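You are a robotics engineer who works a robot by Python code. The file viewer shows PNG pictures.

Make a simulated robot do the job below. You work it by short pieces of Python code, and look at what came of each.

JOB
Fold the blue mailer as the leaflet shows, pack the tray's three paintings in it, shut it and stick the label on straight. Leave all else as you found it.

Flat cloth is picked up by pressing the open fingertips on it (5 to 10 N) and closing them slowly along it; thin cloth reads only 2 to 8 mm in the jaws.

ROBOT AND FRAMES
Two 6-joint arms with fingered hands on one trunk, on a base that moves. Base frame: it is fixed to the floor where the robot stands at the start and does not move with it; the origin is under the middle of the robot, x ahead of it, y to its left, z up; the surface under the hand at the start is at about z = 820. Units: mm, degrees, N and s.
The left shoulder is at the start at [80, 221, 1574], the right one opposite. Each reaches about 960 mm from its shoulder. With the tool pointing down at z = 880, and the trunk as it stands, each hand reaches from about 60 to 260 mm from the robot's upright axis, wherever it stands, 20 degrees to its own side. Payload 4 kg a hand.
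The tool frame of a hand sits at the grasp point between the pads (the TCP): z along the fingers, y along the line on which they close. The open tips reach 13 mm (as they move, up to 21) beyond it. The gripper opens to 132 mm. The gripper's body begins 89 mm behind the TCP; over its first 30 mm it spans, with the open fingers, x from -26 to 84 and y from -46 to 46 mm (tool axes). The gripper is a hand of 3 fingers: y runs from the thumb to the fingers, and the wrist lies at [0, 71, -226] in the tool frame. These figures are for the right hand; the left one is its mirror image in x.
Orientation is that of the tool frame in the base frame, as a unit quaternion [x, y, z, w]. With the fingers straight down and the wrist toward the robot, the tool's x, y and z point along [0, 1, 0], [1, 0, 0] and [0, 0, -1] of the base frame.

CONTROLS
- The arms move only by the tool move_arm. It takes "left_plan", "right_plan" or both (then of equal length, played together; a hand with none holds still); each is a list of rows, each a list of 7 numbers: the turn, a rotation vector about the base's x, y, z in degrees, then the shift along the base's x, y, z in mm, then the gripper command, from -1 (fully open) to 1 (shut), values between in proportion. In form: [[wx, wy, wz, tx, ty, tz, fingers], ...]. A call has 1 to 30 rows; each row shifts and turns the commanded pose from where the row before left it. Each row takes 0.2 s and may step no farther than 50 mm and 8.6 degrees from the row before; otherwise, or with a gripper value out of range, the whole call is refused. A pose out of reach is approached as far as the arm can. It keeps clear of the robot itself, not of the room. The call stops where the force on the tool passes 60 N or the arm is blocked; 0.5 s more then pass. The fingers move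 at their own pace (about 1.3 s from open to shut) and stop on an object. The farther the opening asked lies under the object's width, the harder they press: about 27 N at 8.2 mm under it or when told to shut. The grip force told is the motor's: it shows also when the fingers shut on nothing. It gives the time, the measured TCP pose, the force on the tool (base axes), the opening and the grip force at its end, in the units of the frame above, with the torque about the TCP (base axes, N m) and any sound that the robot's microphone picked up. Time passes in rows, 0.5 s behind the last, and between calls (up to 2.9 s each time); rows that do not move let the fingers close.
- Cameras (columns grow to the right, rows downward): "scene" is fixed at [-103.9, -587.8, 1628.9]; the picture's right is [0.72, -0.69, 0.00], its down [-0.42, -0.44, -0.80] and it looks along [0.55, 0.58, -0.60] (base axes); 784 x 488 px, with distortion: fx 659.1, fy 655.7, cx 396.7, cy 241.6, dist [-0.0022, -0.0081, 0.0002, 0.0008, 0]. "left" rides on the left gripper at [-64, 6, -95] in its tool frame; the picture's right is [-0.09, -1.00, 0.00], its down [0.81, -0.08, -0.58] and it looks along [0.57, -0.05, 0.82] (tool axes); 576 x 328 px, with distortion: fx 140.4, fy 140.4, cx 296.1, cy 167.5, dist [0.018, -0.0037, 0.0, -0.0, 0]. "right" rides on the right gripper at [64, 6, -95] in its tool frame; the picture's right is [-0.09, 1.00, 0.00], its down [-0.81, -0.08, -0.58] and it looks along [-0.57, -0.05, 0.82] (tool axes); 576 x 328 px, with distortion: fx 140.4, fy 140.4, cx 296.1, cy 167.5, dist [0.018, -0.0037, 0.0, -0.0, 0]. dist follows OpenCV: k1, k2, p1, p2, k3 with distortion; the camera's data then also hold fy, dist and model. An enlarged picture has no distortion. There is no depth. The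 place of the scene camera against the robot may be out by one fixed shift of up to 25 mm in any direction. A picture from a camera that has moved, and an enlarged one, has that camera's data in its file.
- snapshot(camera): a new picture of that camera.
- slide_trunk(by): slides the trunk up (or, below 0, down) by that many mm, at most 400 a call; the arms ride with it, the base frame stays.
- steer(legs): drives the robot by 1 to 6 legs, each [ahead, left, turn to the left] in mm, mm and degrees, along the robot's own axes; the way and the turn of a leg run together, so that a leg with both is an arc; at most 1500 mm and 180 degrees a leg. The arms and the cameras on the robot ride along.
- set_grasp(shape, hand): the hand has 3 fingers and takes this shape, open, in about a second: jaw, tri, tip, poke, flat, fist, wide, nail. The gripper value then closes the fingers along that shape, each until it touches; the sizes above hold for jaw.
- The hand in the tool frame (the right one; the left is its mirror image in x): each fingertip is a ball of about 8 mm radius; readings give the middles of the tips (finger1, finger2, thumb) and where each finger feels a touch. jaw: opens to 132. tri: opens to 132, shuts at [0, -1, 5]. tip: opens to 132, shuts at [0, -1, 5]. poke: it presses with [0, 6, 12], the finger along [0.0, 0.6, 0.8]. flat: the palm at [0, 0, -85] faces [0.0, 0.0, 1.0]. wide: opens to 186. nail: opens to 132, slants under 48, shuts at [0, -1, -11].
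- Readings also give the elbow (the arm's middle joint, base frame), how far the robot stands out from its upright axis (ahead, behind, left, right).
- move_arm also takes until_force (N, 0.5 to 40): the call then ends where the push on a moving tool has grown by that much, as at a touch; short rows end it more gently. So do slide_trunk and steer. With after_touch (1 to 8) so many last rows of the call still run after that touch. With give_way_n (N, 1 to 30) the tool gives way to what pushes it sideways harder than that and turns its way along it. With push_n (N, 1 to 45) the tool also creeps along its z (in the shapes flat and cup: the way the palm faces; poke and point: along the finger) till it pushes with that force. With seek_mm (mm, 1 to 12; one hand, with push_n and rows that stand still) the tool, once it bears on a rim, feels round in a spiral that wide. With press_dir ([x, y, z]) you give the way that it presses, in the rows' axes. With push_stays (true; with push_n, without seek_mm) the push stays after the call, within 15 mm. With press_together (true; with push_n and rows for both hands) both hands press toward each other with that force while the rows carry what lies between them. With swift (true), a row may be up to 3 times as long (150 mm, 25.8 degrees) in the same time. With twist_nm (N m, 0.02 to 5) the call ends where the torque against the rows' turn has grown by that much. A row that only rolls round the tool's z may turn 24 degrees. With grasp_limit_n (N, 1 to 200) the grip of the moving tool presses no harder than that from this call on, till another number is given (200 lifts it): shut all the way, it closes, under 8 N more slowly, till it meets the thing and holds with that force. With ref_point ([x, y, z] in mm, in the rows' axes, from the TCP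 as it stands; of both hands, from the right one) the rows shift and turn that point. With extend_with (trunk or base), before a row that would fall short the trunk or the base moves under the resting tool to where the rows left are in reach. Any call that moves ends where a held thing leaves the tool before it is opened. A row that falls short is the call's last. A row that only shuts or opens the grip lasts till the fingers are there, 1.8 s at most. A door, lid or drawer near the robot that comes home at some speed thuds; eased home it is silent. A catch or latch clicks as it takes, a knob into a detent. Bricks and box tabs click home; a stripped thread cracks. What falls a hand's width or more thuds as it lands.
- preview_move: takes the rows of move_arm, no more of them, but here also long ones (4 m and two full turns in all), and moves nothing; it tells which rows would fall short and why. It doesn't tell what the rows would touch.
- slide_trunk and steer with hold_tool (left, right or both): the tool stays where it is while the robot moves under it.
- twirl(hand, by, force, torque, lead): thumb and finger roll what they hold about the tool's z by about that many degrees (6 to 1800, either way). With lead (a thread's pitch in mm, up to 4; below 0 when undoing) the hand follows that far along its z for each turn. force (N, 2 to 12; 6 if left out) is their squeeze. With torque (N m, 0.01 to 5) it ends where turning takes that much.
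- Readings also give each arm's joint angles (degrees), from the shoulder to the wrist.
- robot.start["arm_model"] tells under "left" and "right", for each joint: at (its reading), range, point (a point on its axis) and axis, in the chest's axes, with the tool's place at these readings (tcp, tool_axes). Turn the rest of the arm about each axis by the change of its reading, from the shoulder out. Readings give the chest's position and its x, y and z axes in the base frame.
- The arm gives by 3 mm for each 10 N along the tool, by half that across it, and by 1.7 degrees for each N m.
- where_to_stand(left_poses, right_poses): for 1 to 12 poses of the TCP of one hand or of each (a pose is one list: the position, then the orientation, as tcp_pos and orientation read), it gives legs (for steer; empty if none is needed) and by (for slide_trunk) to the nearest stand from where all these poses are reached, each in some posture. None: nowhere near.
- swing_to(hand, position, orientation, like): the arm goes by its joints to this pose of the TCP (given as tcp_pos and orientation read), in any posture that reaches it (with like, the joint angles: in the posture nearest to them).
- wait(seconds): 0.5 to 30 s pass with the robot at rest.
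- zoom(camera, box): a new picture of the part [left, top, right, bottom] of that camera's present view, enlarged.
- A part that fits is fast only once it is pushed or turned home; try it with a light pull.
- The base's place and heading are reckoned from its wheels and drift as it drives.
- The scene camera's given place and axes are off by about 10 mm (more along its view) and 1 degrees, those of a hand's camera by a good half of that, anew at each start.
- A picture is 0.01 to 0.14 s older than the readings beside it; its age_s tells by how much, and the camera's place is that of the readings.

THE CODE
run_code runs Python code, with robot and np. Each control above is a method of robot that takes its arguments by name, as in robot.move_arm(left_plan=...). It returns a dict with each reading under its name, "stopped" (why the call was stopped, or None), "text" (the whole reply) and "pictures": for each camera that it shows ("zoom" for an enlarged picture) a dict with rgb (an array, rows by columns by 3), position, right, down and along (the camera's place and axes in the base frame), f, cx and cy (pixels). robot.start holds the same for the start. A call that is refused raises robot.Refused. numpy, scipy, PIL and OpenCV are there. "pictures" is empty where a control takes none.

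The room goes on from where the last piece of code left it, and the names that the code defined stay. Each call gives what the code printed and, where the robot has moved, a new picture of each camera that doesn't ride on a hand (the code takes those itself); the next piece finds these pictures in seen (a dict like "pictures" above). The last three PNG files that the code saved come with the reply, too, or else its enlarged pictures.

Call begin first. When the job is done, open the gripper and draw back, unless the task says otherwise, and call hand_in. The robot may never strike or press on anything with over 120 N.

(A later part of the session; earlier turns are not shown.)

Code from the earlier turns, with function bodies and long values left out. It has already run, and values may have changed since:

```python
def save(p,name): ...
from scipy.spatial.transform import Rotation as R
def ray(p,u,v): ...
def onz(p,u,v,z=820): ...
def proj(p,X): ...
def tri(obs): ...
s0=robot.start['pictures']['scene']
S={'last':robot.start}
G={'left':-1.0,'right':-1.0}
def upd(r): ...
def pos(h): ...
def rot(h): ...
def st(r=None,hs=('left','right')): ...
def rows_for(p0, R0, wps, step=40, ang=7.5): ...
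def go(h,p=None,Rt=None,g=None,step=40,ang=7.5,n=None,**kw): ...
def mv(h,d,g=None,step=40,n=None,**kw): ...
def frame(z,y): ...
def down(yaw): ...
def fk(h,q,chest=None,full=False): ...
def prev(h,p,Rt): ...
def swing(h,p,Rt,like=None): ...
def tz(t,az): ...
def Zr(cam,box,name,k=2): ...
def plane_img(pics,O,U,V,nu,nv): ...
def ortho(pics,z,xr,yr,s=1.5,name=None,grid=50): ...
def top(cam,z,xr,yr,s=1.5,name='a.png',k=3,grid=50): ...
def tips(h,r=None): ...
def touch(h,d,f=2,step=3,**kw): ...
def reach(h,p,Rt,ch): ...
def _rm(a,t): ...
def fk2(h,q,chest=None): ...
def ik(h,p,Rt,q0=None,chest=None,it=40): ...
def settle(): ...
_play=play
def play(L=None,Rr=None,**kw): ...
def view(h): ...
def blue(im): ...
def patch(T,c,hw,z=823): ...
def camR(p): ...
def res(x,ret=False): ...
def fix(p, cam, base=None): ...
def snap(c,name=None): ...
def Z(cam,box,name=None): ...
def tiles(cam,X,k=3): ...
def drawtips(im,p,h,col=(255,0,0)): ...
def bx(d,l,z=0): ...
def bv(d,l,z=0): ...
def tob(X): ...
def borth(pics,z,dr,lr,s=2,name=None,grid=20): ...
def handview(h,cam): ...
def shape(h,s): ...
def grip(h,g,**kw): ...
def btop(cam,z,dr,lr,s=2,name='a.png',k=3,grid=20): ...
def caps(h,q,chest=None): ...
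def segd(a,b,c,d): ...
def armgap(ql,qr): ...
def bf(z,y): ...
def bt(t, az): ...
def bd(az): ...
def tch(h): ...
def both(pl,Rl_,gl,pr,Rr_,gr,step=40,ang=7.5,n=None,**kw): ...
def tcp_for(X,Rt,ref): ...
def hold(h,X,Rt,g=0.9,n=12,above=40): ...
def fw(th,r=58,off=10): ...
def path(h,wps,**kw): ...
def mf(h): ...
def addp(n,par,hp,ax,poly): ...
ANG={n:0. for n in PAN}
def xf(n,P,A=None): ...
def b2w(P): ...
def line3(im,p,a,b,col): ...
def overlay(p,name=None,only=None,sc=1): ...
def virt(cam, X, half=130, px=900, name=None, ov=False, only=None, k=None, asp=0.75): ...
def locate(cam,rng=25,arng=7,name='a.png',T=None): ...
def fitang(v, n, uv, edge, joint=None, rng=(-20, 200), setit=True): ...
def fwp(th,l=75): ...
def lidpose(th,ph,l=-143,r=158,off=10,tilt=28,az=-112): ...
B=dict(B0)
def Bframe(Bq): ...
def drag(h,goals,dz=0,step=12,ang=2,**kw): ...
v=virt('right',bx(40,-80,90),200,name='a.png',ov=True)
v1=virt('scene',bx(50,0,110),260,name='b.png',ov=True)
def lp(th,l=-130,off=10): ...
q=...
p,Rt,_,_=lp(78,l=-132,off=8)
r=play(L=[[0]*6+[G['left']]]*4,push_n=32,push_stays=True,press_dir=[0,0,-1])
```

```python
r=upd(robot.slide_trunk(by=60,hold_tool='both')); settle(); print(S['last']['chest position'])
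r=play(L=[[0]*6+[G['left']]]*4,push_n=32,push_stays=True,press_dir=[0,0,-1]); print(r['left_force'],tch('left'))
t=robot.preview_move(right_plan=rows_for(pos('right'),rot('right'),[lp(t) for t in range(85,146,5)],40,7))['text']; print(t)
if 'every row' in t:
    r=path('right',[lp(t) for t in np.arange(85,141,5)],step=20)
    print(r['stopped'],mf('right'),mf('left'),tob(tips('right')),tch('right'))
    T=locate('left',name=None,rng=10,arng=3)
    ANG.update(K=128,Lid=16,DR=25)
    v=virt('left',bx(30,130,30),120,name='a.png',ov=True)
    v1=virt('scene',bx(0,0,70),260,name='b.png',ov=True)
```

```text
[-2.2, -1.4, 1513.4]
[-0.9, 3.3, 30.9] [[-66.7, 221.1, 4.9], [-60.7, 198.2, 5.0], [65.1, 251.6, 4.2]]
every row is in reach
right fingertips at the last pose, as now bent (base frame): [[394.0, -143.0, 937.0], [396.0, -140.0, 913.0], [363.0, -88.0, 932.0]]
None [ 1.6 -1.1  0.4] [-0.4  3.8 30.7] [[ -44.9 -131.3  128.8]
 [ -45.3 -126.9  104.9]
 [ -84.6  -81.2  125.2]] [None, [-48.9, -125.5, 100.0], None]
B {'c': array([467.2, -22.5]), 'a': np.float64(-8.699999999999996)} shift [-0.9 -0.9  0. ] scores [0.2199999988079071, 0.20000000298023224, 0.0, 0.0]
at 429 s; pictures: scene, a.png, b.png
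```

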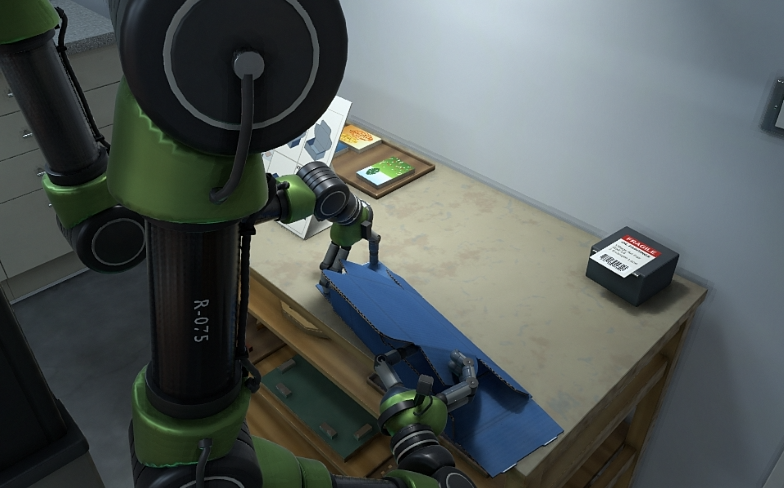

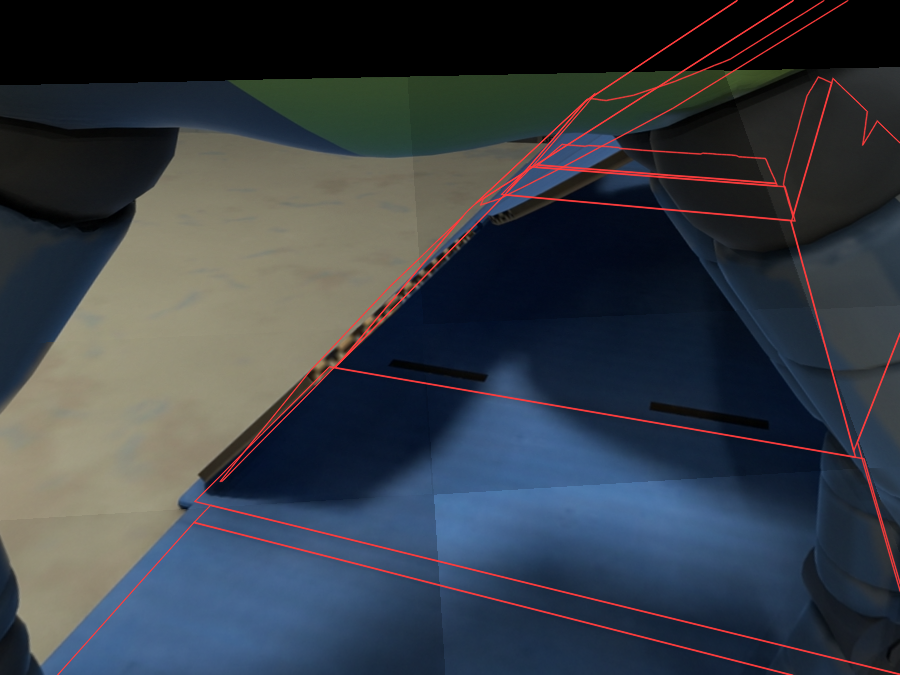

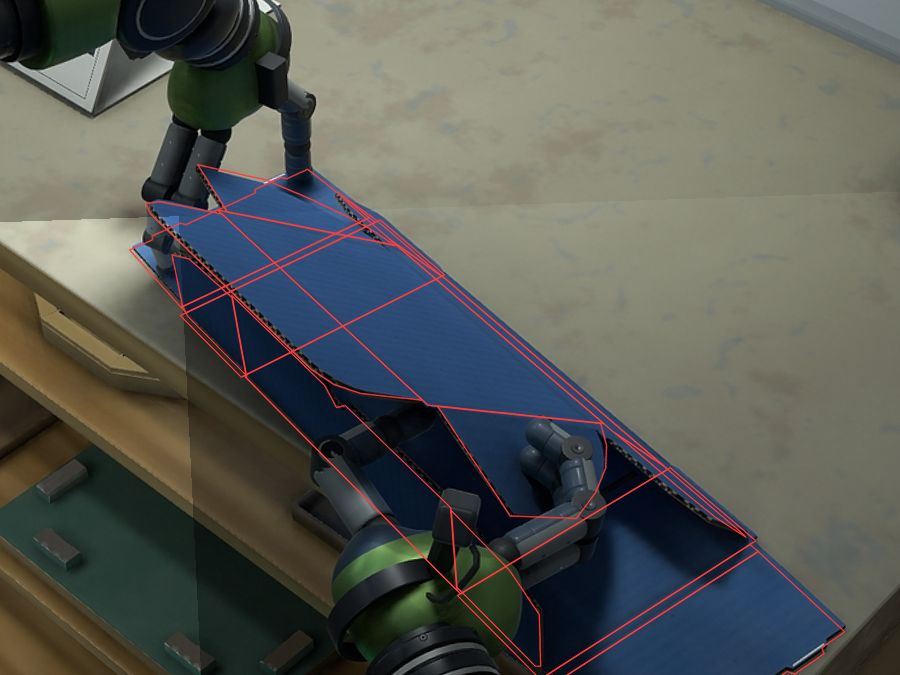

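```python
for a,b in [(140,100),(100,90)]:
    r=path('right',[lp(t) for t in np.arange(a-5,b-1,-5)],step=15)
    print(b,r['stopped'],mf('right'),tob(tips('right'))[0],tch('right'))
go('right',pos('right')-rot('right').apply([0,-10,5]),g=-0.6,n=4); grip('right',-0.6)
go('right',pos('right')-rot('right').apply([0,-10,70]),step=20)
T=locate('right',name=None,rng=12,arng=4)
ANG.update(K=90,Lid=1,DR=16)
v=virt('right',bx(40,-80,90),200,name='a.png',ov=True)
v1=virt('scene',bx(50,0,110),260,name='b.png',ov=True)
```

```text
100 None [0.5 0.1 0.1] [  60.1 -131.   180.6] None
90 None [-0.2  0.3  0.3] [  92.  -130.7  180.8] None
B {'c': array([468.3, -20.2]), 'a': np.float64(-8.049999999999994)} shift [0.7 2.5 0.7] scores [0.6700000166893005, 0.3799999952316284, 0.7799999713897705, 0.8899999856948853]
at 440 s; pictures: scene, a.png, b.png
```

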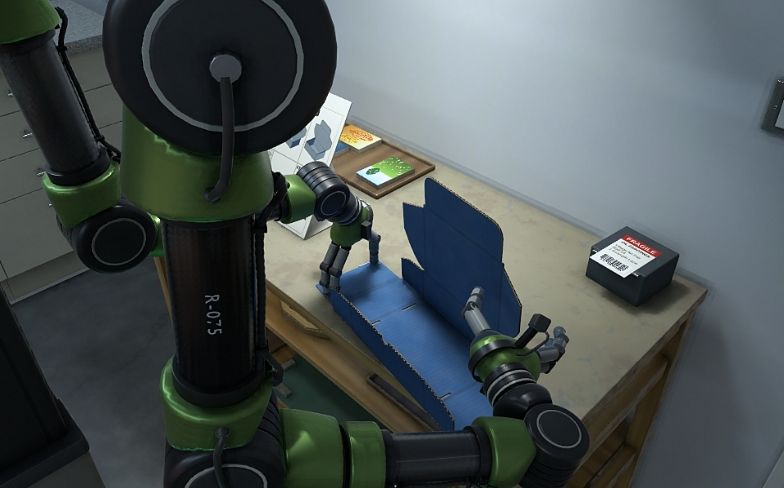

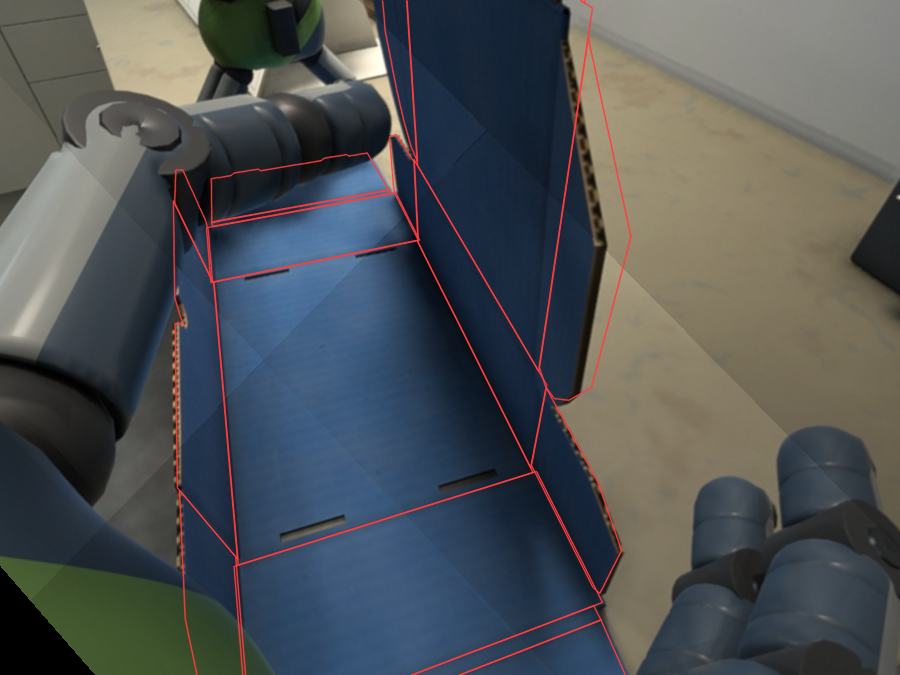

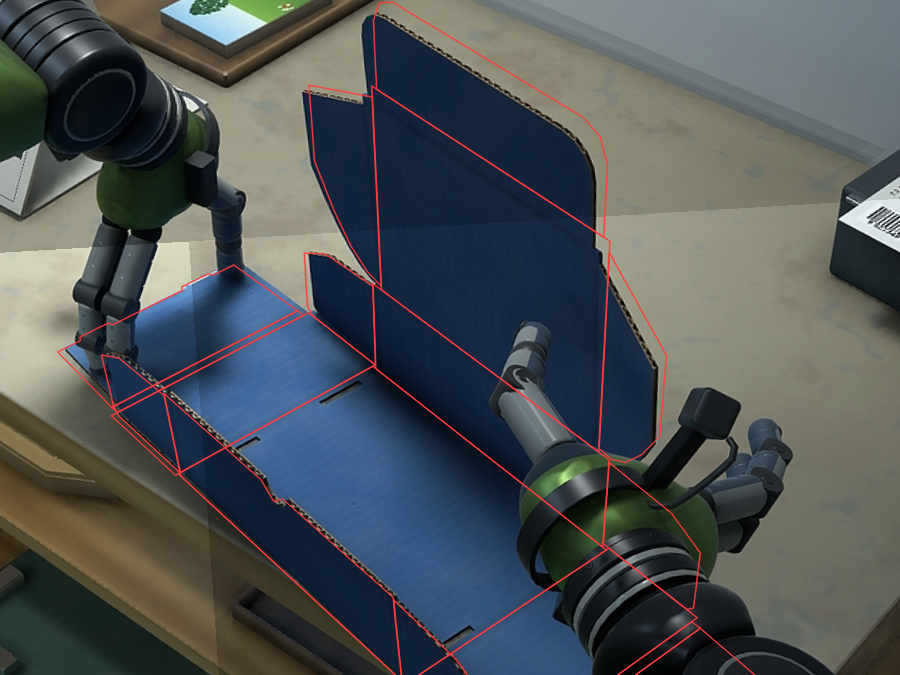

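```python
ANG.update(K=90,Lid=3,DR=22)
JT={'right':np.array([[12,11,5],[-12,11,5],[0,-12,4.]]),'left':np.array([[-12,11,5],[12,11,5],[0,-12,4.]])}
def earpose(h,fb,th,az=None,r=50,zt=24,tilt=46,gap=9.5):
    s=1 if h=='left' else -1; f=-1 if fb=='F' else 1
    t=np.radians(th); H=np.array([f*77.,s*106.]); u=np.array([-f*np.sin(t),s*np.cos(t)]); n=np.array([f*np.cos(t),s*np.sin(t)])
    if az is None: az=90 if fb=='F' else np.interp(th,[0,30,125],[92,88,62])
    a=-s*az; Rb=frame(tz(tilt,a),bd(a+180)); P=Rb.apply(JT[h])
    pu=r-P[2,:2]@u; pn=gap-(P[:,:2]@n).min(); xy=H+u*pu+n*pn
    return (bx(xy[0],xy[1],zt-P[0,2]),R.from_euler('z',B['a'],degrees=True)*Rb,.9,None)
go('right',pos('right')+[-30,-60,0]); shape('right','jaw')
for cz in (1513,1450):
  q=S['last']['right_joint angles']
  for fb in 'FK':
    for th in (0,60,125):
        p,Rt,_,_=earpose('right',fb,th); q,e=ik('right',p,Rt,q,[0,0,cz]); print(cz,fb,th,tob(p),q,round(e,1),fk2('right',q,[0,0,cz])[2][5])
```

```text
1513 F 0 [ -98.5 -167.2   35.4] [  33.7   -6.9    0.    72.5   74.8 -111.3   62. ] 0.0 [ 317.7 -381.3  961.2]
1513 F 60 [ -38.4 -150.4   35.4] [  26.7    0.9    0.    64.1   78.1 -105.    63. ] 0.0 [ 379.5 -373.1  961.2]
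1513 F 125 [-30.6 -96.3  35.4] [ 17.4   0.    0.   65.1  82.3 -96.7  64.6] 0.0 [ 394.8 -320.6  961.2]
1513 K 0 [  98.4 -167.2   35.4] [ 23.   36.8   0.   12.   74.9 -97.7  43.5] 9.0 [ 526.3 -411.6  983.6]
1513 K 60 [  36.5 -150.3   35.4] [ 25.3  31.    0.   12.   82.4 -97.2  39.3] 58.0 [ 467.  -405.3  936.3]
1513 K 125 [ 25.3 -95.   35.4] [ 17.9  26.5   0.   12.  104.1 -89.4  29.8] 115.8 [ 444.  -339.6  904.8]
1450 F 0 [ -98.5 -167.2   35.4] [  33.6  -11.2    0.    88.1   79.4 -113.8   74. ] 0.0 [ 317.7 -381.3  961.2]
1450 F 60 [ -38.4 -150.4   35.4] [  26.6   -3.7    0.    80.8   81.5 -107.1   75.4] 0.0 [ 379.5 -373.1  961.2]
1450 F 125 [-30.6 -96.3  35.4] [ 17.3  -4.6   0.   81.7  83.8 -98.1  76.6] 0.0 [ 394.9 -320.6  961.2]
1450 K 0 [  98.4 -167.2   35.4] [  23.    21.9    0.    47.4   79.9 -104.3   67.6] 0.0 [ 519.9 -409.7  961.2]
1450 K 60 [  36.5 -150.3   35.4] [ 24.3   1.7   0.   74.8  84.5 -94.9  76.3] 0.0 [ 417.1 -374.8  961.2]
1450 K 125 [ 25.3 -95.   35.4] [ 13.6 -11.5   0.   88.3  90.9 -67.2  77.6] 0.0 [ 355.6 -288.7  961.2]
at 443 s; pictures: scene
```

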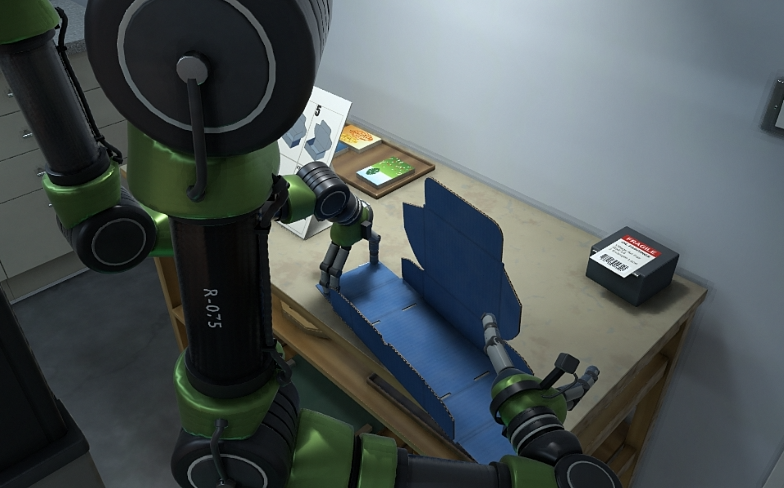

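```python
r=upd(robot.slide_trunk(by=-63,hold_tool='both')); settle()
r=play(L=[[0]*6+[G['left']]]*4,push_n=30,push_stays=True,press_dir=[0,0,-1]); print(r['left_force'],tch('left'))
p,Rt,_,_=earpose('right','K',-8)
print(tob(pos('right')))
go('right',bx(60,-250,130),Rt,g=.9); go('right',p+bv(5,-50,15),Rt,step=25); r=go('right',p,Rt,step=12,until_force=3); print(r['stopped'],tob(tips('right')))
T=locate('right',name=None,rng=6,arng=2)
for a,b in [(-5,45),(45,90)]:
    r=path('right',[earpose('right','K',t) for t in np.arange(a+5,b+1,5)],step=10)
    print(b,r['stopped'],mf('right'),tch('right'))
ANG['KR']=90
overlay(snap('right'),'right.png',sc=2)
v1=virt('scene',bx(20,-80,50),170,name='b.png',ov=True)
```

```text
[-0.6, 1.2, 29.1] [[-63.6, 220.0, 4.3], [-57.6, 197.4, 5.0], [67.5, 248.9, 4.1]]
[  10.2 -229.2  186.5]
!! ['right hand out of reach, approached as far as the arm can: row 8 (row 8: joint 5 at its end (1 is at the shoulder); short by 9.0 mm and 8.0 degrees)']
None [[ 120.1 -168.    24.2]
 [  96.1 -169.1   23.8]
 [ 107.  -153.9   40.9]]
B {'c': array([468.4, -17.6]), 'a': np.float64(-7.899999999999993)} shift [-0.2  2.5  0.1] scores [0.12999999523162842, 0.0, 0.0, 0.3199999928474426]
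45 None [ 1.4 -2.5  1.2] [None, None, [44.2, -137.9, 37.8]]
90 None [-0.1 -0.4 -0. ] [None, None, [22.9, -107.3, 43.5]]
at 459 s; pictures: scene, right.png, b.png
```

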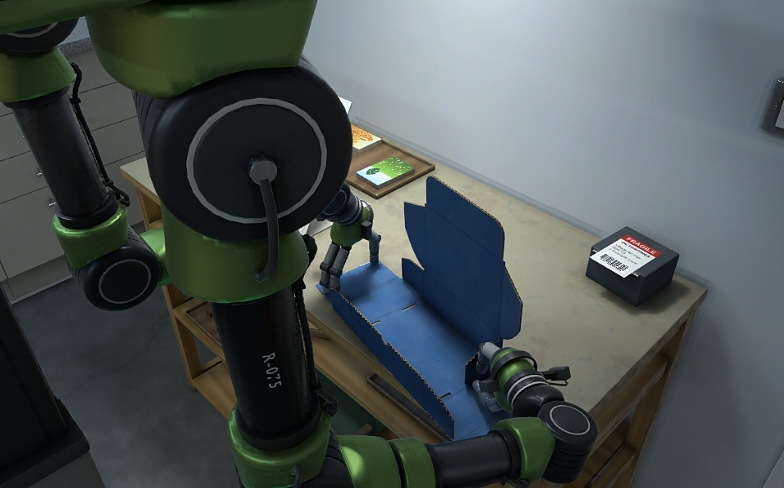

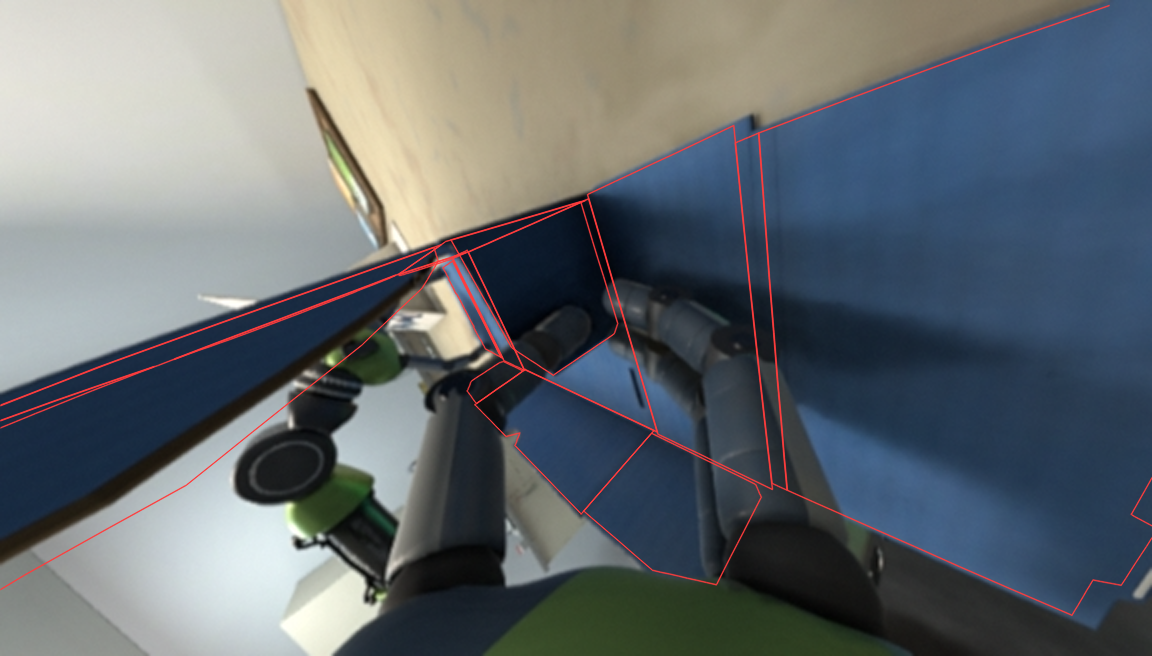

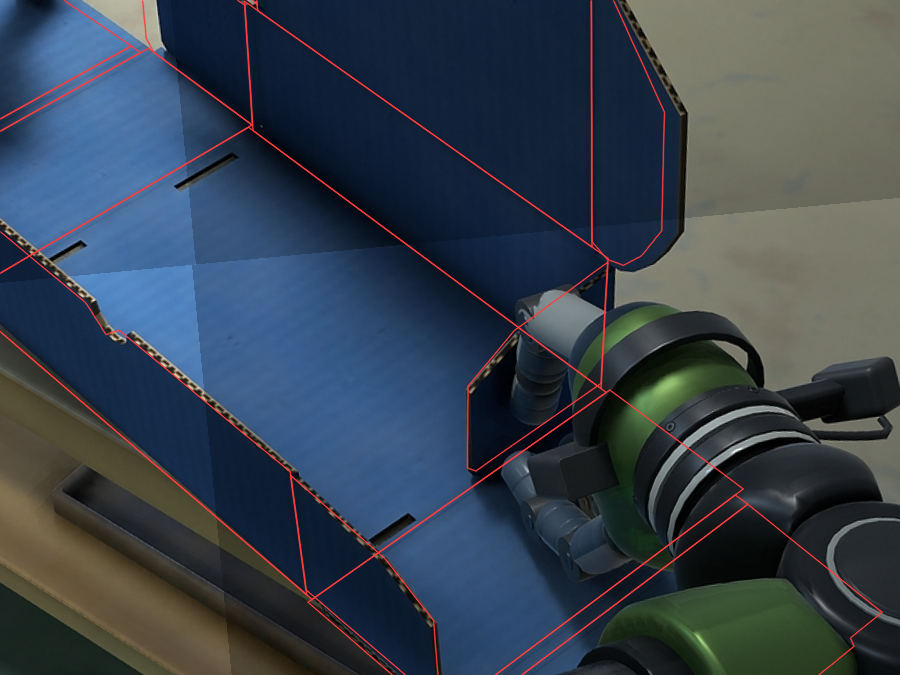

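```python
B['c']=np.array([468.3,-19.5]); B['a']=-8.0
r=path('right',[earpose('right','K',t) for t in (95,100,105,110,115,120,125,128)],step=10)
print(r['stopped'],mf('right'),tch('right'))
ANG['KR']=128
v0=virt('scene',bx(20,-80,50),170,name='a.png',ov=True)
r=path('right',[earpose('right','K',t) for t in np.arange(120,69,-10)],step=10)
mv('right',bv(0,-25,0))
ANG['KR']=92
v1=virt('scene',bx(20,-80,50),170,name='b.png',ov=True)
```

```text
None [-0.7 -1.3 -0.3] [None, None, [41.7, -78.6, 44.6]]
at 466 s; pictures: scene, a.png, b.png
```

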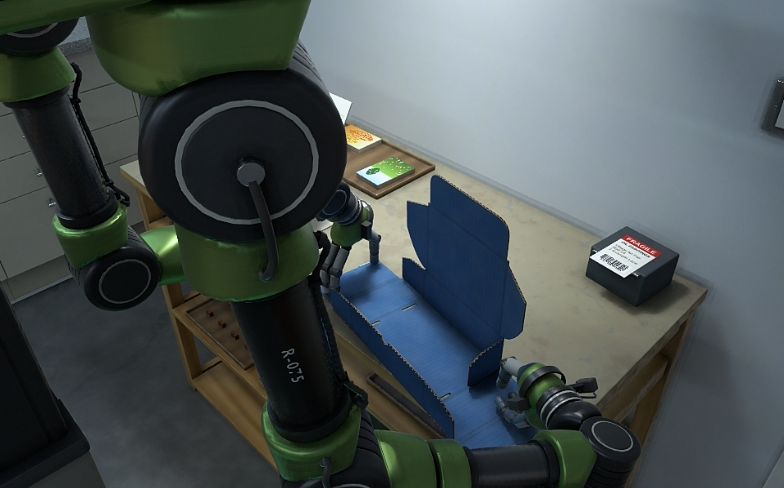

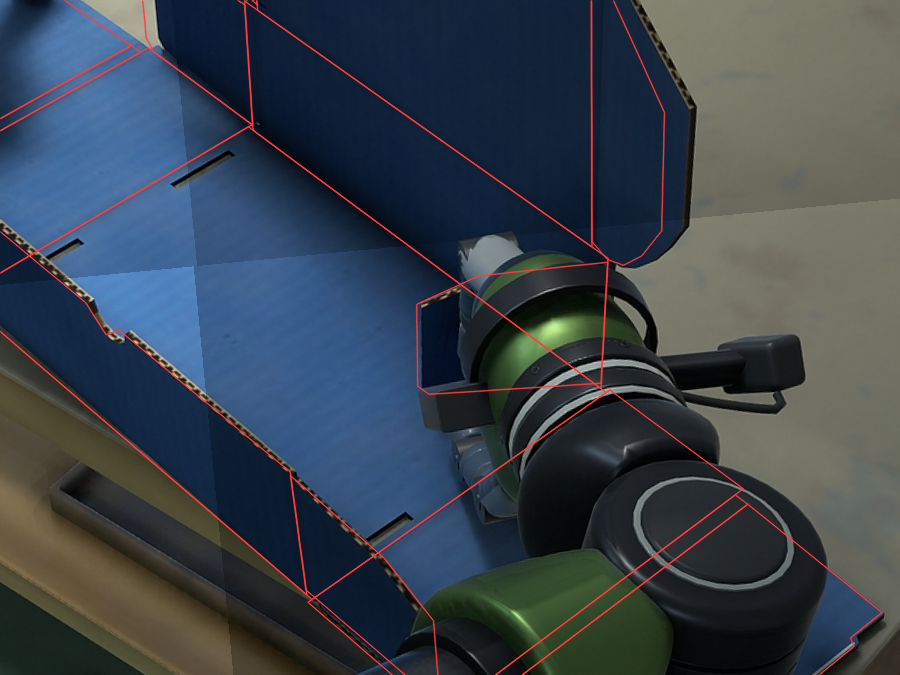

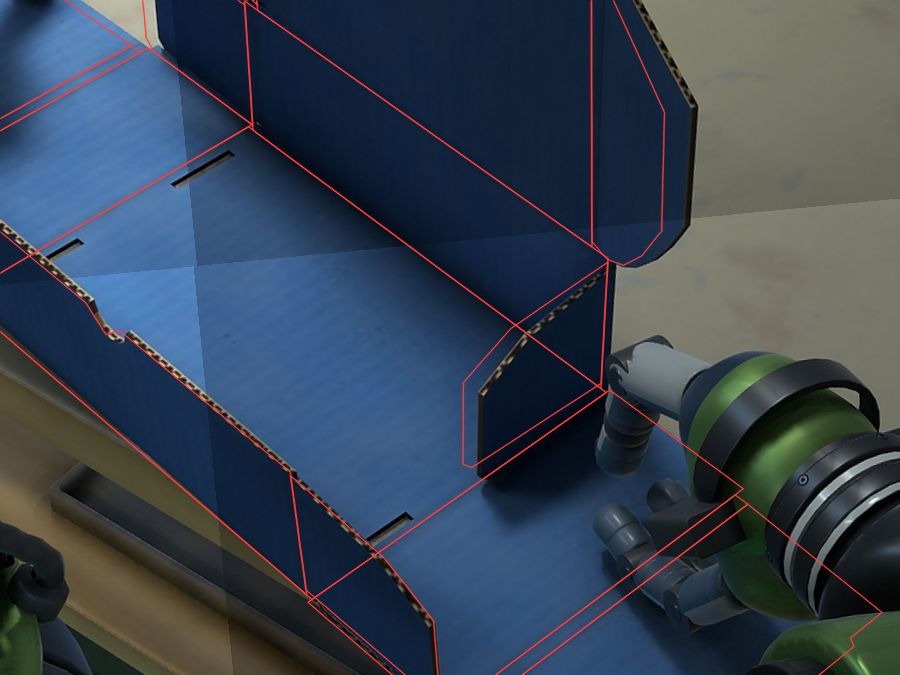

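```python
r=path('right',[earpose('right','K',t) for t in list(range(75,131,10))+[130,134]],step=12); print(r['stopped'],mf('right'),tch('right'))
r=path('right',[earpose('right','K',t) for t in np.arange(124,69,-10)],step=12)
p,Rt,_,_=earpose('right','F',-6)
go('right',bx(10,-215,50),Rt,step=25); go('right',p+bv(-8,-48,12),Rt,step=25); r=go('right',p,Rt,step=12,until_force=3); print(r['stopped'],tob(tips('right')))
for a,b in [(-5,45),(45,135)]:
    r=path('right',[earpose('right','F',t) for t in np.arange(a+5,b+1,5)],step=12)
    print(b,r['stopped'],mf('right'),tch('right'))
ANG.update(KR=88,FR=135,DR=3)
overlay(snap('right'),'right.png',sc=2)
r=path('right',[earpose('right','F',t) for t in np.arange(125,69,-10)],step=12)
go('right',bx(-20,-190,90),step=25)
ANG.update(KR=88,FR=88)
v=virt('right',bx(0,-106,35),120,name='a.png',ov=True)
v1=virt('scene',bx(0,-80,50),170,name='b.png',ov=True)
```

```text
None [-0.3 -0.8 -0.3] [None, None, [40.5, -73.0, 46.4]]
!! ['right hand out of reach, approached as far as the arm can: row 2 (row 2: joint 5 at its end (1 is at the shoulder); short by 7.0 mm and 0.0 degrees)']
stopped in row 8 (right hand): the force on the tool changed by as much as was asked; the commanded pose now lies on the row's line, as far along as the tool got [[ -76.3 -180.3   27.7]
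 [-100.3 -180.5   27.1]
 [ -87.8 -165.    45.3]]
45 None [-0.7  0.  -0.3] None
135 None [0.1 0.3 0. ] None
at 491 s; pictures: scene, right.png, a.png, b.png
```

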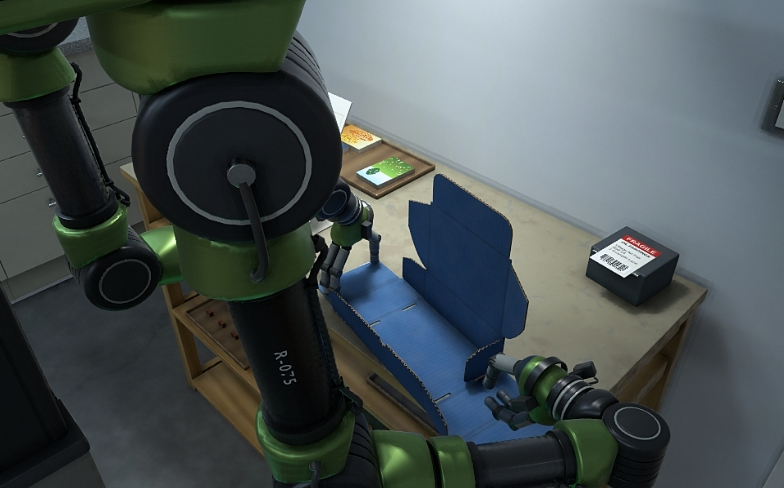

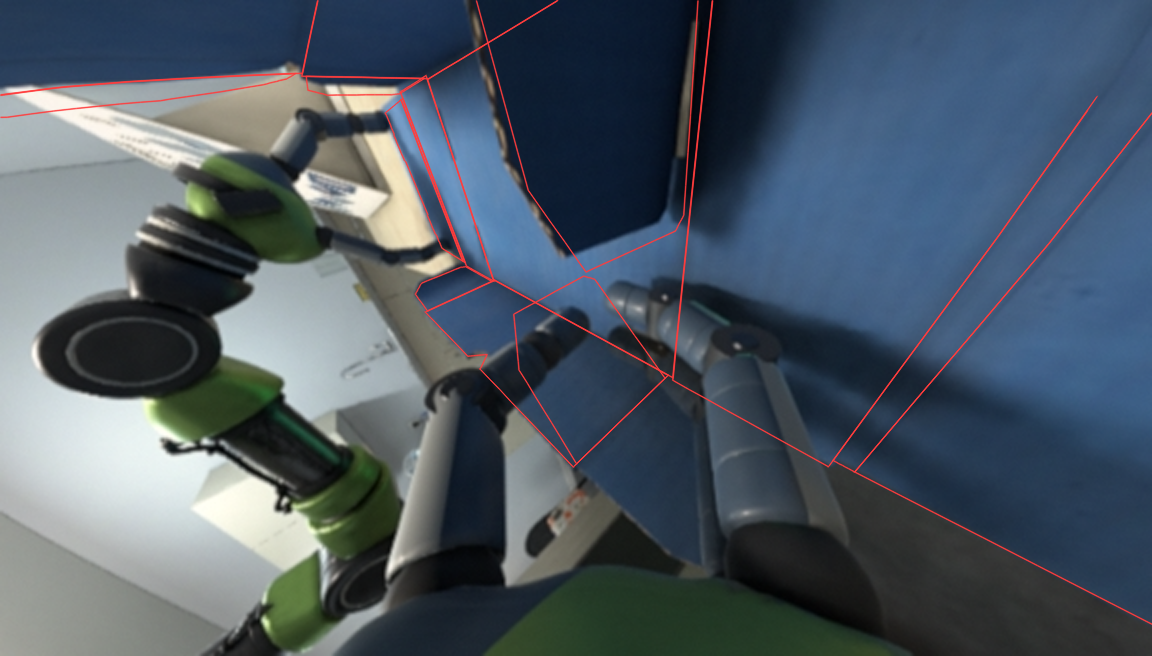

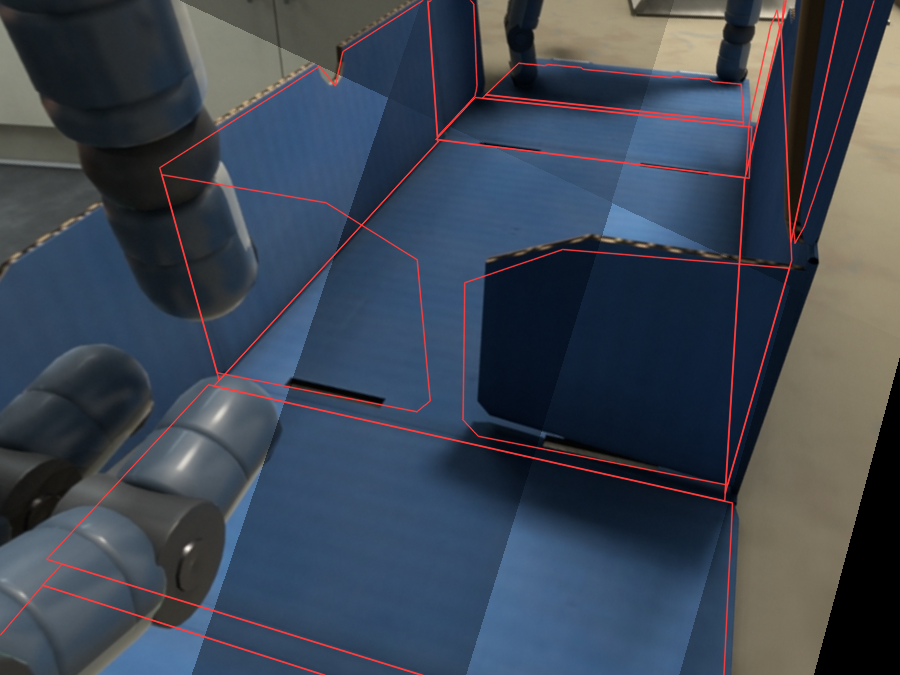

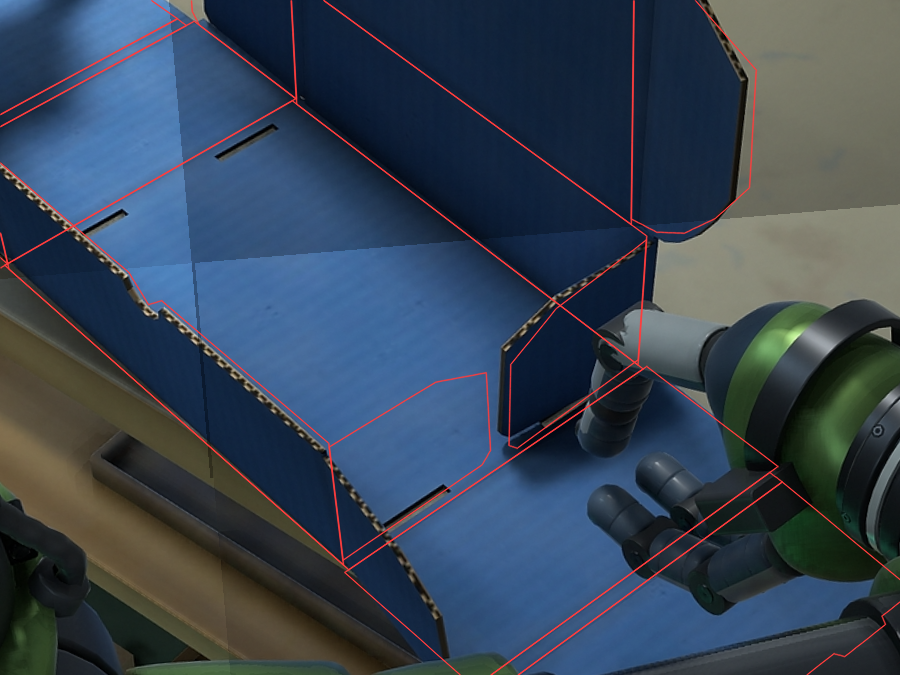

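```python
class Short(Exception): pass
def play(L=None,Rr=None,lax=False,**kw):
    r=_play(L,Rr,**kw); S['mv']=r
    def snd(t): 
        s=[l for l in t.split('\n') if any(w in l.lower() for w in('sound','heard','click','thud','microphone'))]
        if s: print('!!',s)
    snd(r['text'])
    if not kw.get('push_stays'): snd(settle()['text'])
    short=[l for l in r['text'].split('\n') if 'out of reach' in l]
    if short:
        print('!!',short)
        if not lax: raise Short(short[0])
    return r
def chk(h,wps,q=None,chest=None,show=True):
    q=S['last'][h+'_joint angles'] if q is None else q; out=[]
    for w in wps:
        q,e=ik(h,w[0],w[1],q,chest); out.append(q)
        if show or e>1: print(np.round(tob(w[0])),q,round(e,1))
    return out
fitang(v1,'FR',(441,615),[(-130,-178.5)],rng=(-60,60)) if ANG.update(FR=-10,F=84) is None else 0
def earF(h,t,**k): return earpose(h,'F',t,az=np.interp(t,[-15,20,70,135],[62,68,88,95]),**k)
p,Rt,_,_=earF('right',-18)
W=[(bx(-40,-205,105),earF('right',20)[1],.9,None),(p+bv(-5,-10,75),Rt,.9,None),(p,Rt,.9,None)]
chk('right',W+[earF('right',t) for t in(0,20,45,70,100,135)]);
print(robot.preview_move(right_plan=rows_for(pos('right'),rot('right'),W,40,7))['text'])
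```

```text
FR [(1.1, -8.5)]
[ -40. -205.  105.] [ 38.9 -14.7   0.  102.8  85.4 -98.7  87.5] 0.0
[-120. -168.  110.] [ 42.8 -31.5   0.  115.   85.  -96.2  83.1] 0.0
[-115. -158.   35.] [ 39.1 -28.    0.   99.9  85.  -91.7  71.8] 0.0
[ -96. -166.   35.] [ 38.1 -23.7   0.   97.4  84.6 -93.3  73.5] 0.0
[ -73. -167.   35.] [ 35.1 -19.1   0.   94.2  84.6 -93.8  74.9] 0.0
[ -51. -159.   35.] [ 30.4 -11.2   0.   87.8  83.4 -99.1  75.9] 0.0
[ -34. -143.   35.] [  25.1   -4.2    0.    81.    82.3 -103.7   75.6] 0.0
[ -26. -118.   35.] [  20.2   -2.2    0.    78.9   82.8 -102.    75.7] 0.0
[-34. -89.  35.] [  15.1   -2.1    0.    78.8   83.1 -100.8   75.8] 0.0
right hand would fall short: row 6, 7 (row 6: the arm would meet the robot's body; short by 12.0 mm and 1.0 degrees; the last pose is in reach with the trunk moved by 100.0 mm; with extend_with the robot looks for a place from which the rows are in reach)
right fingertips at the last pose, as now bent (base frame): [[337.0, -171.0, 844.0], [318.0, -157.0, 844.0], [337.0, -152.0, 862.0]]
at 491 s; pictures: scene
```

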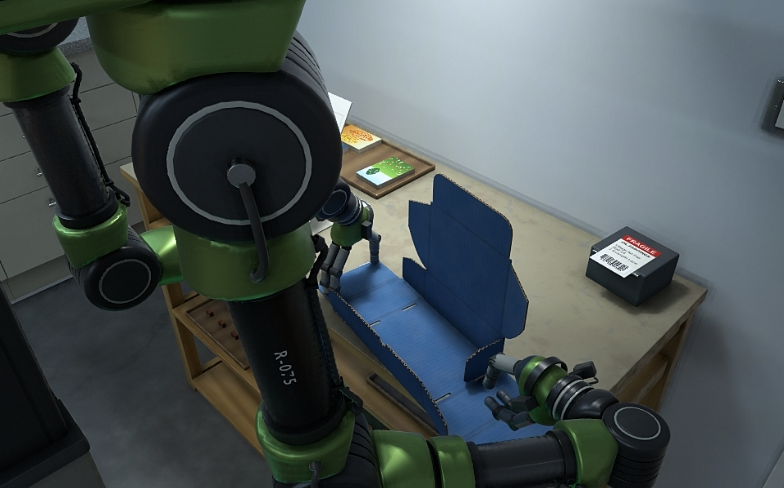

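```python
def pv(h,W,quiet=False):
    rows=rows_for(pos(h),rot(h),W,45,8)
    if len(rows)>30:
        k=int(np.ceil(len(W)/12)); W2=W[::k]+[W[-1]]; rows=rows_for(pos(h),rot(h),W2,150,20)[:30]
    t=robot.preview_move(**{h+'_plan':rows})['text'].split('\n')[0]
    if not quiet: print(t)
    return 'every row' in t
for az0,tl in [(78,38),(80,32),(74,32)]:
    def earF(h,t,**k): return earpose(h,'F',t,az=np.interp(t,[-15,20,70,135],[az0,az0+2,88,95]),tilt=np.interp(t,[20,70],[tl,44]),**k)
    p,Rt,_,_=earF('right',-16)
    W=[(bx(-40,-195,105),earF('right',20)[1],.9,None),(p+bv(-3,-5,70),Rt,.9,None),(p,Rt,.9,None)]
    if pv('right',W+[earF('right',t) for t in(0,20,45,70,100,135)]): print(az0,tl); break
else: raise Short('none')
path('right',W[:2],step=25); r=path('right',W[2:],step=12,until_force=3); print(r['stopped'],tob(tips('right')))
assert not r['stopped']
for a,b in [(-15,45),(45,135)]:
    r=path('right',[earF('right',t) for t in np.arange(a+5,b+1,5)],step=12)
    print(b,r['stopped'],mf('right'),tch('right'))
ANG.update(KR=93,K=87,FR=135,DR=8)
overlay(snap('right'),'right.png',sc=2)
r=path('right',[earF('right',t) for t in np.arange(125,69,-10)],step=12)
go('right',bx(-20,-190,90),step=25)
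ANG.update(FR=90)
v=virt('right',bx(0,-106,35),120,name='a.png',ov=True)
v1=virt('scene',bx(0,-80,50),170,name='b.png',ov=True)
```

```text
every row is in reach
78 38
None [[-105.3 -168.5   23.3]
 [-128.9 -163.9   22.8]
 [-113.8 -148.8   38.7]]
45 None [-2.4 -2.4  1.4] [None, None, [-43.0, -137.8, 42.0]]
135 None [ 0.6 -0.9  0.8] [None, None, [-38.0, -70.3, 40.7]]
at 510 s; pictures: scene, right.png, a.png, b.png
```

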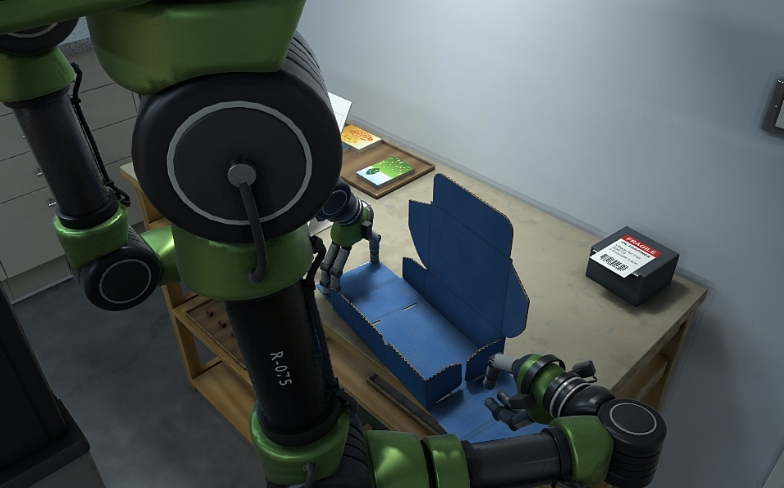

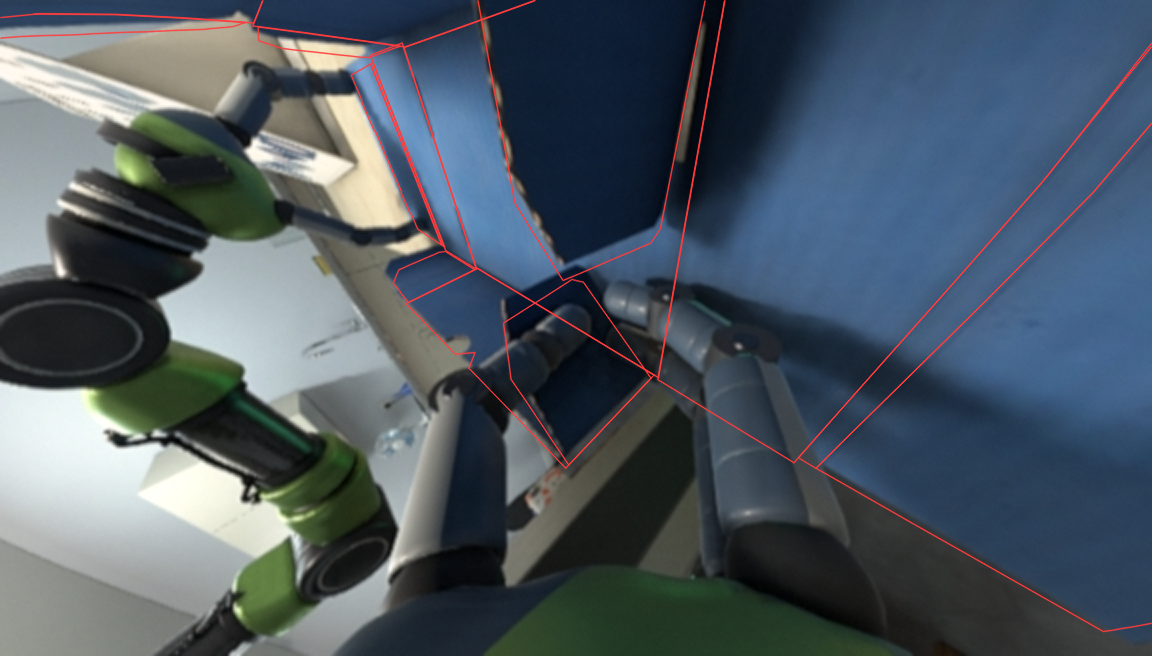

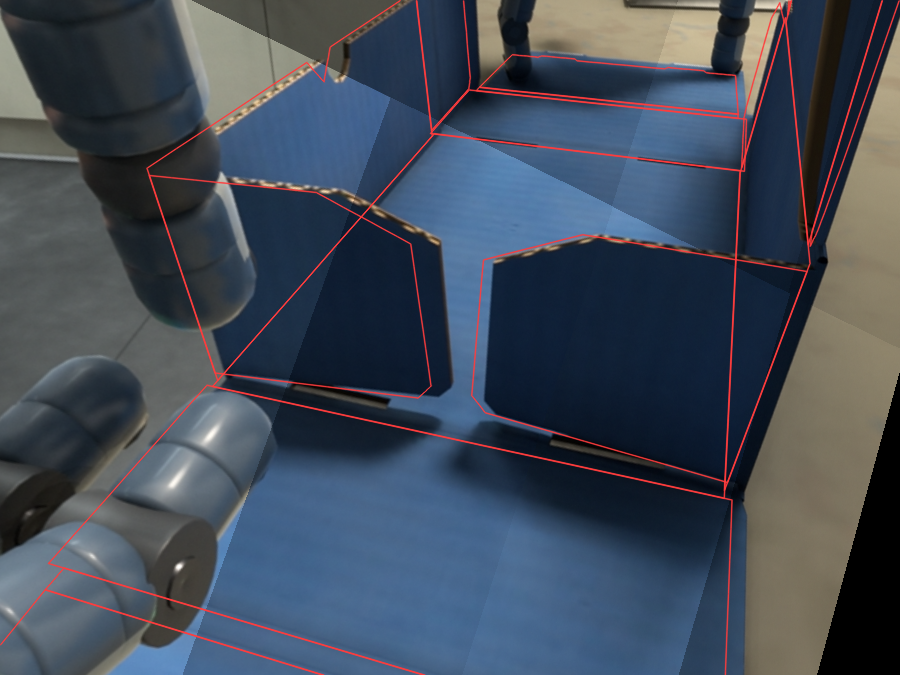

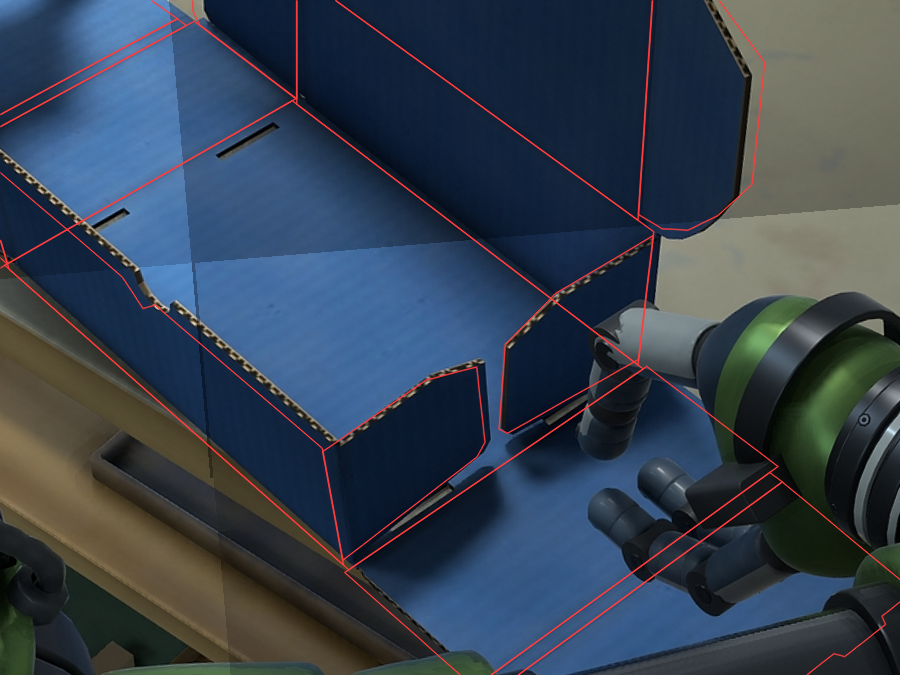

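```python
ANG.update(FR=92,F=88,DR=12)
sf=fix(s0,'scene')
for k,uv in {'leaf FR':(303,239),'leaf FL':(194,169),'leaf backR':(369,205),'tray FR':(377,198),'tray BR':(435,167)}.items(): print(k,onz(sf,*uv,820))
o,d=ray(sf,351,100); yR=onz(sf,303,239,820)[1]; print('top right',o+d*(yR-5-o[1])/d[1])
go('right',bx(-20,-230,130),step=25)
go('left',pos('left')+[0,0,100],step=25)
v=virt('left',bx(0,0,30),200,name='a.png',ov=True)
pl=snap('left','left.png')
```

```text
leaf FR [514.2 384.1 820. ]
leaf FL [495.7 810.9 820. ]
leaf backR [703.4 388.8 820. ]
tray FR [736.6 398.7 820. ]
tray BR [938.3 408.3 820. ]
top right [ 656.8  379.1 1093.7]
!! ['right hand out of reach, approached as far as the arm can: row 3 (row 3: joint 5 at its end (1 is at the shoulder); short by 22.0 mm and 0.0 degrees)']
Traceback (most recent call last):
  File "code72", line 6, in <module>
    go('right',bx(-20,-230,130),step=25)
    ~~^^^^^^^^^^^^^^^^^^^^^^^^^^^^^^^^^^
  File "code4", line 39, in go
    return play(**{('L' if h=='left' else 'Rr'):rows},**kw)
  File "code70", line 13, in play
    if not lax: raise Short(short[0])
                ^^^^^^^^^^^^^^^^^^^^^
Short: right hand out of reach, approached as far as the arm can: row 3 (row 3: joint 5 at its end (1 is at the shoulder); short by 22.0 mm and 0.0 degrees)
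at 511 s; pictures: scene
```

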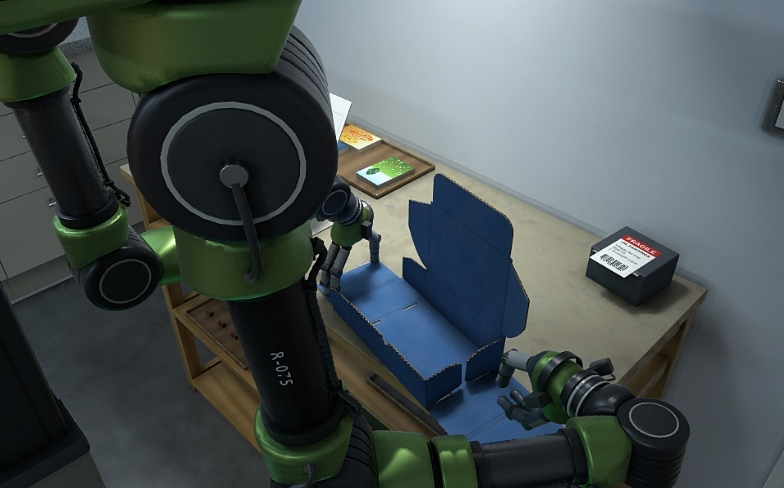

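```python
Rh=bf(bt(0,0),bd(-138))
chk('right',[(bx(20,-197,90),Rh),(bx(20,-197,16),Rh)])
go('right',bx(10,-205,100),Rh,g=-0.5,step=25)
hold('right',bx(20,-197,0),Rh,g=-0.5,n=35)
go('left',pos('left')+[0,0,100],step=25)
T=locate('left',name=None,rng=8,arng=3)
def earpose2(fb,th,az,r=50,zt=24,tilt=46,gap=9.5):
    h='left'; s=1; f=-1 if fb=='F' else 1
    t=np.radians(th); H=np.array([f*77.,s*106.]); u=np.array([-f*np.sin(t),s*np.cos(t)]); n=np.array([f*np.cos(t),s*np.sin(t)])
    a=-az; Rb=frame(tz(tilt,a),bd(a)); P=Rb.apply(JT[h])
    i=np.argmin(P[:2,:2]@n+1e-3*0); w=np.exp(-(P[:2,:2]@n)/4); w/=w.sum(); lead=w@P[:2,:2]
    pu=r-lead@u; pn=gap-(P[:,:2]@n).min(); xy=H+u*pu+n*pn
    return (bx(xy[0],xy[1],zt-P[2,2]),R.from_euler('z',B['a'],degrees=True)*Rb,.9,None)
def eKL(t): return earpose2('K',t,np.interp(t,[0,30,125],[92,88,62]),r=np.interp(t,[0,60],[55,50]))
def eFL(t): return earpose2('F',t,np.interp(t,[-15,20,70,135],[78,80,92,110]),r=np.interp(t,[0,60],[55,50]))
Q=chk('left',[eKL(t) for t in(-8,30,60,90,132)]+[eFL(t) for t in(-10,30,60,90,132)])
for q in Q: print(fk2('left',q)[2][5],armgap(q,S['last']['right_joint angles']))
```

```text
[  20. -197.   90.] [  5.9  -7.3   0.  113.5  25.1 -75.2 140.4] 0.0
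[  20. -197.   16.] [  5.9  -8.1   0.  101.9  27.2 -64.1 134.6] 0.0
hold [  20.  -195.4   14.8] [-3.5, -0.4, 33.0] [[-19.7, -243.7, 2.7], [-33.1, -228.4, 2.1], [67.2, -151.6, 1.7]]
B {'c': array([470.1, -21.1]), 'a': np.float64(-8.299999999999999)} shift [ 2.  -1.3 -0.3] scores [1.0, 0.17000000178813934, 1.0, 0.28999999165534973]
[106. 170.  35.] [   2.4   28.2    0.    55.     5.9  -84.8 -103.3] 0.0
[ 71. 168.  35.] [  3.1  19.7   0.   68.3   5.9 -89.2 -99.5] 0.0
[ 48. 153.  35.] [  1.9  12.5   0.   78.3   6.  -91.2 -89.9] 0.0
[ 32. 130.  35.] [ -0.8   6.8   0.   85.8   5.9 -91.7 -78.8] 0.0
[21. 87. 35.] [ -7.6   1.8   0.   91.7   5.4 -91.1 -62.5] 0.0
[-110.  167.   35.] [  9.8 -11.2   0.  105.1   5.9 -94.8 -96. ] 0.0
[-72. 166.  35.] [  7.5  -4.5   0.   98.7   5.9 -95.3 -97.8] 0.0
[-50. 151.  35.] [   4.     0.4    0.    93.4    5.9  -95.3 -101.5] 0.0
[-30. 128.  35.] [  -0.2    5.1    0.    87.8    5.8  -94.8 -105.2] 0.0
[-20.  88.  35.] [  -6.7    9.6    0.    82.2    5.6  -94.2 -110.5] 0.0
[ 620.2  243.1 1063. ] (318, 'upper', 'upper')
[ 576.5  247.4 1063. ] (318, 'upper', 'upper')
[ 535.7  236.1 1063. ] (318, 'upper', 'upper')
[ 500.5  214.4 1063. ] (309, 'cam', 'palm')
[ 465.2  168.4 1063. ] (256, 'cam', 'palm')
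[ 378.7  273.1 1063. ] (310, 'upper', 'upper')
[ 423.8  266.7 1063. ] (317, 'upper', 'upper')
[ 458.3  247.5 1063. ] (318, 'upper', 'upper')
[ 489.8  219.  1063. ] (316, 'palm', 'palm')
[ 515.2  168.9 1063. ] (270, 'palm', 'palm')
at 523 s; pictures: scene, 934_zoom.png
```

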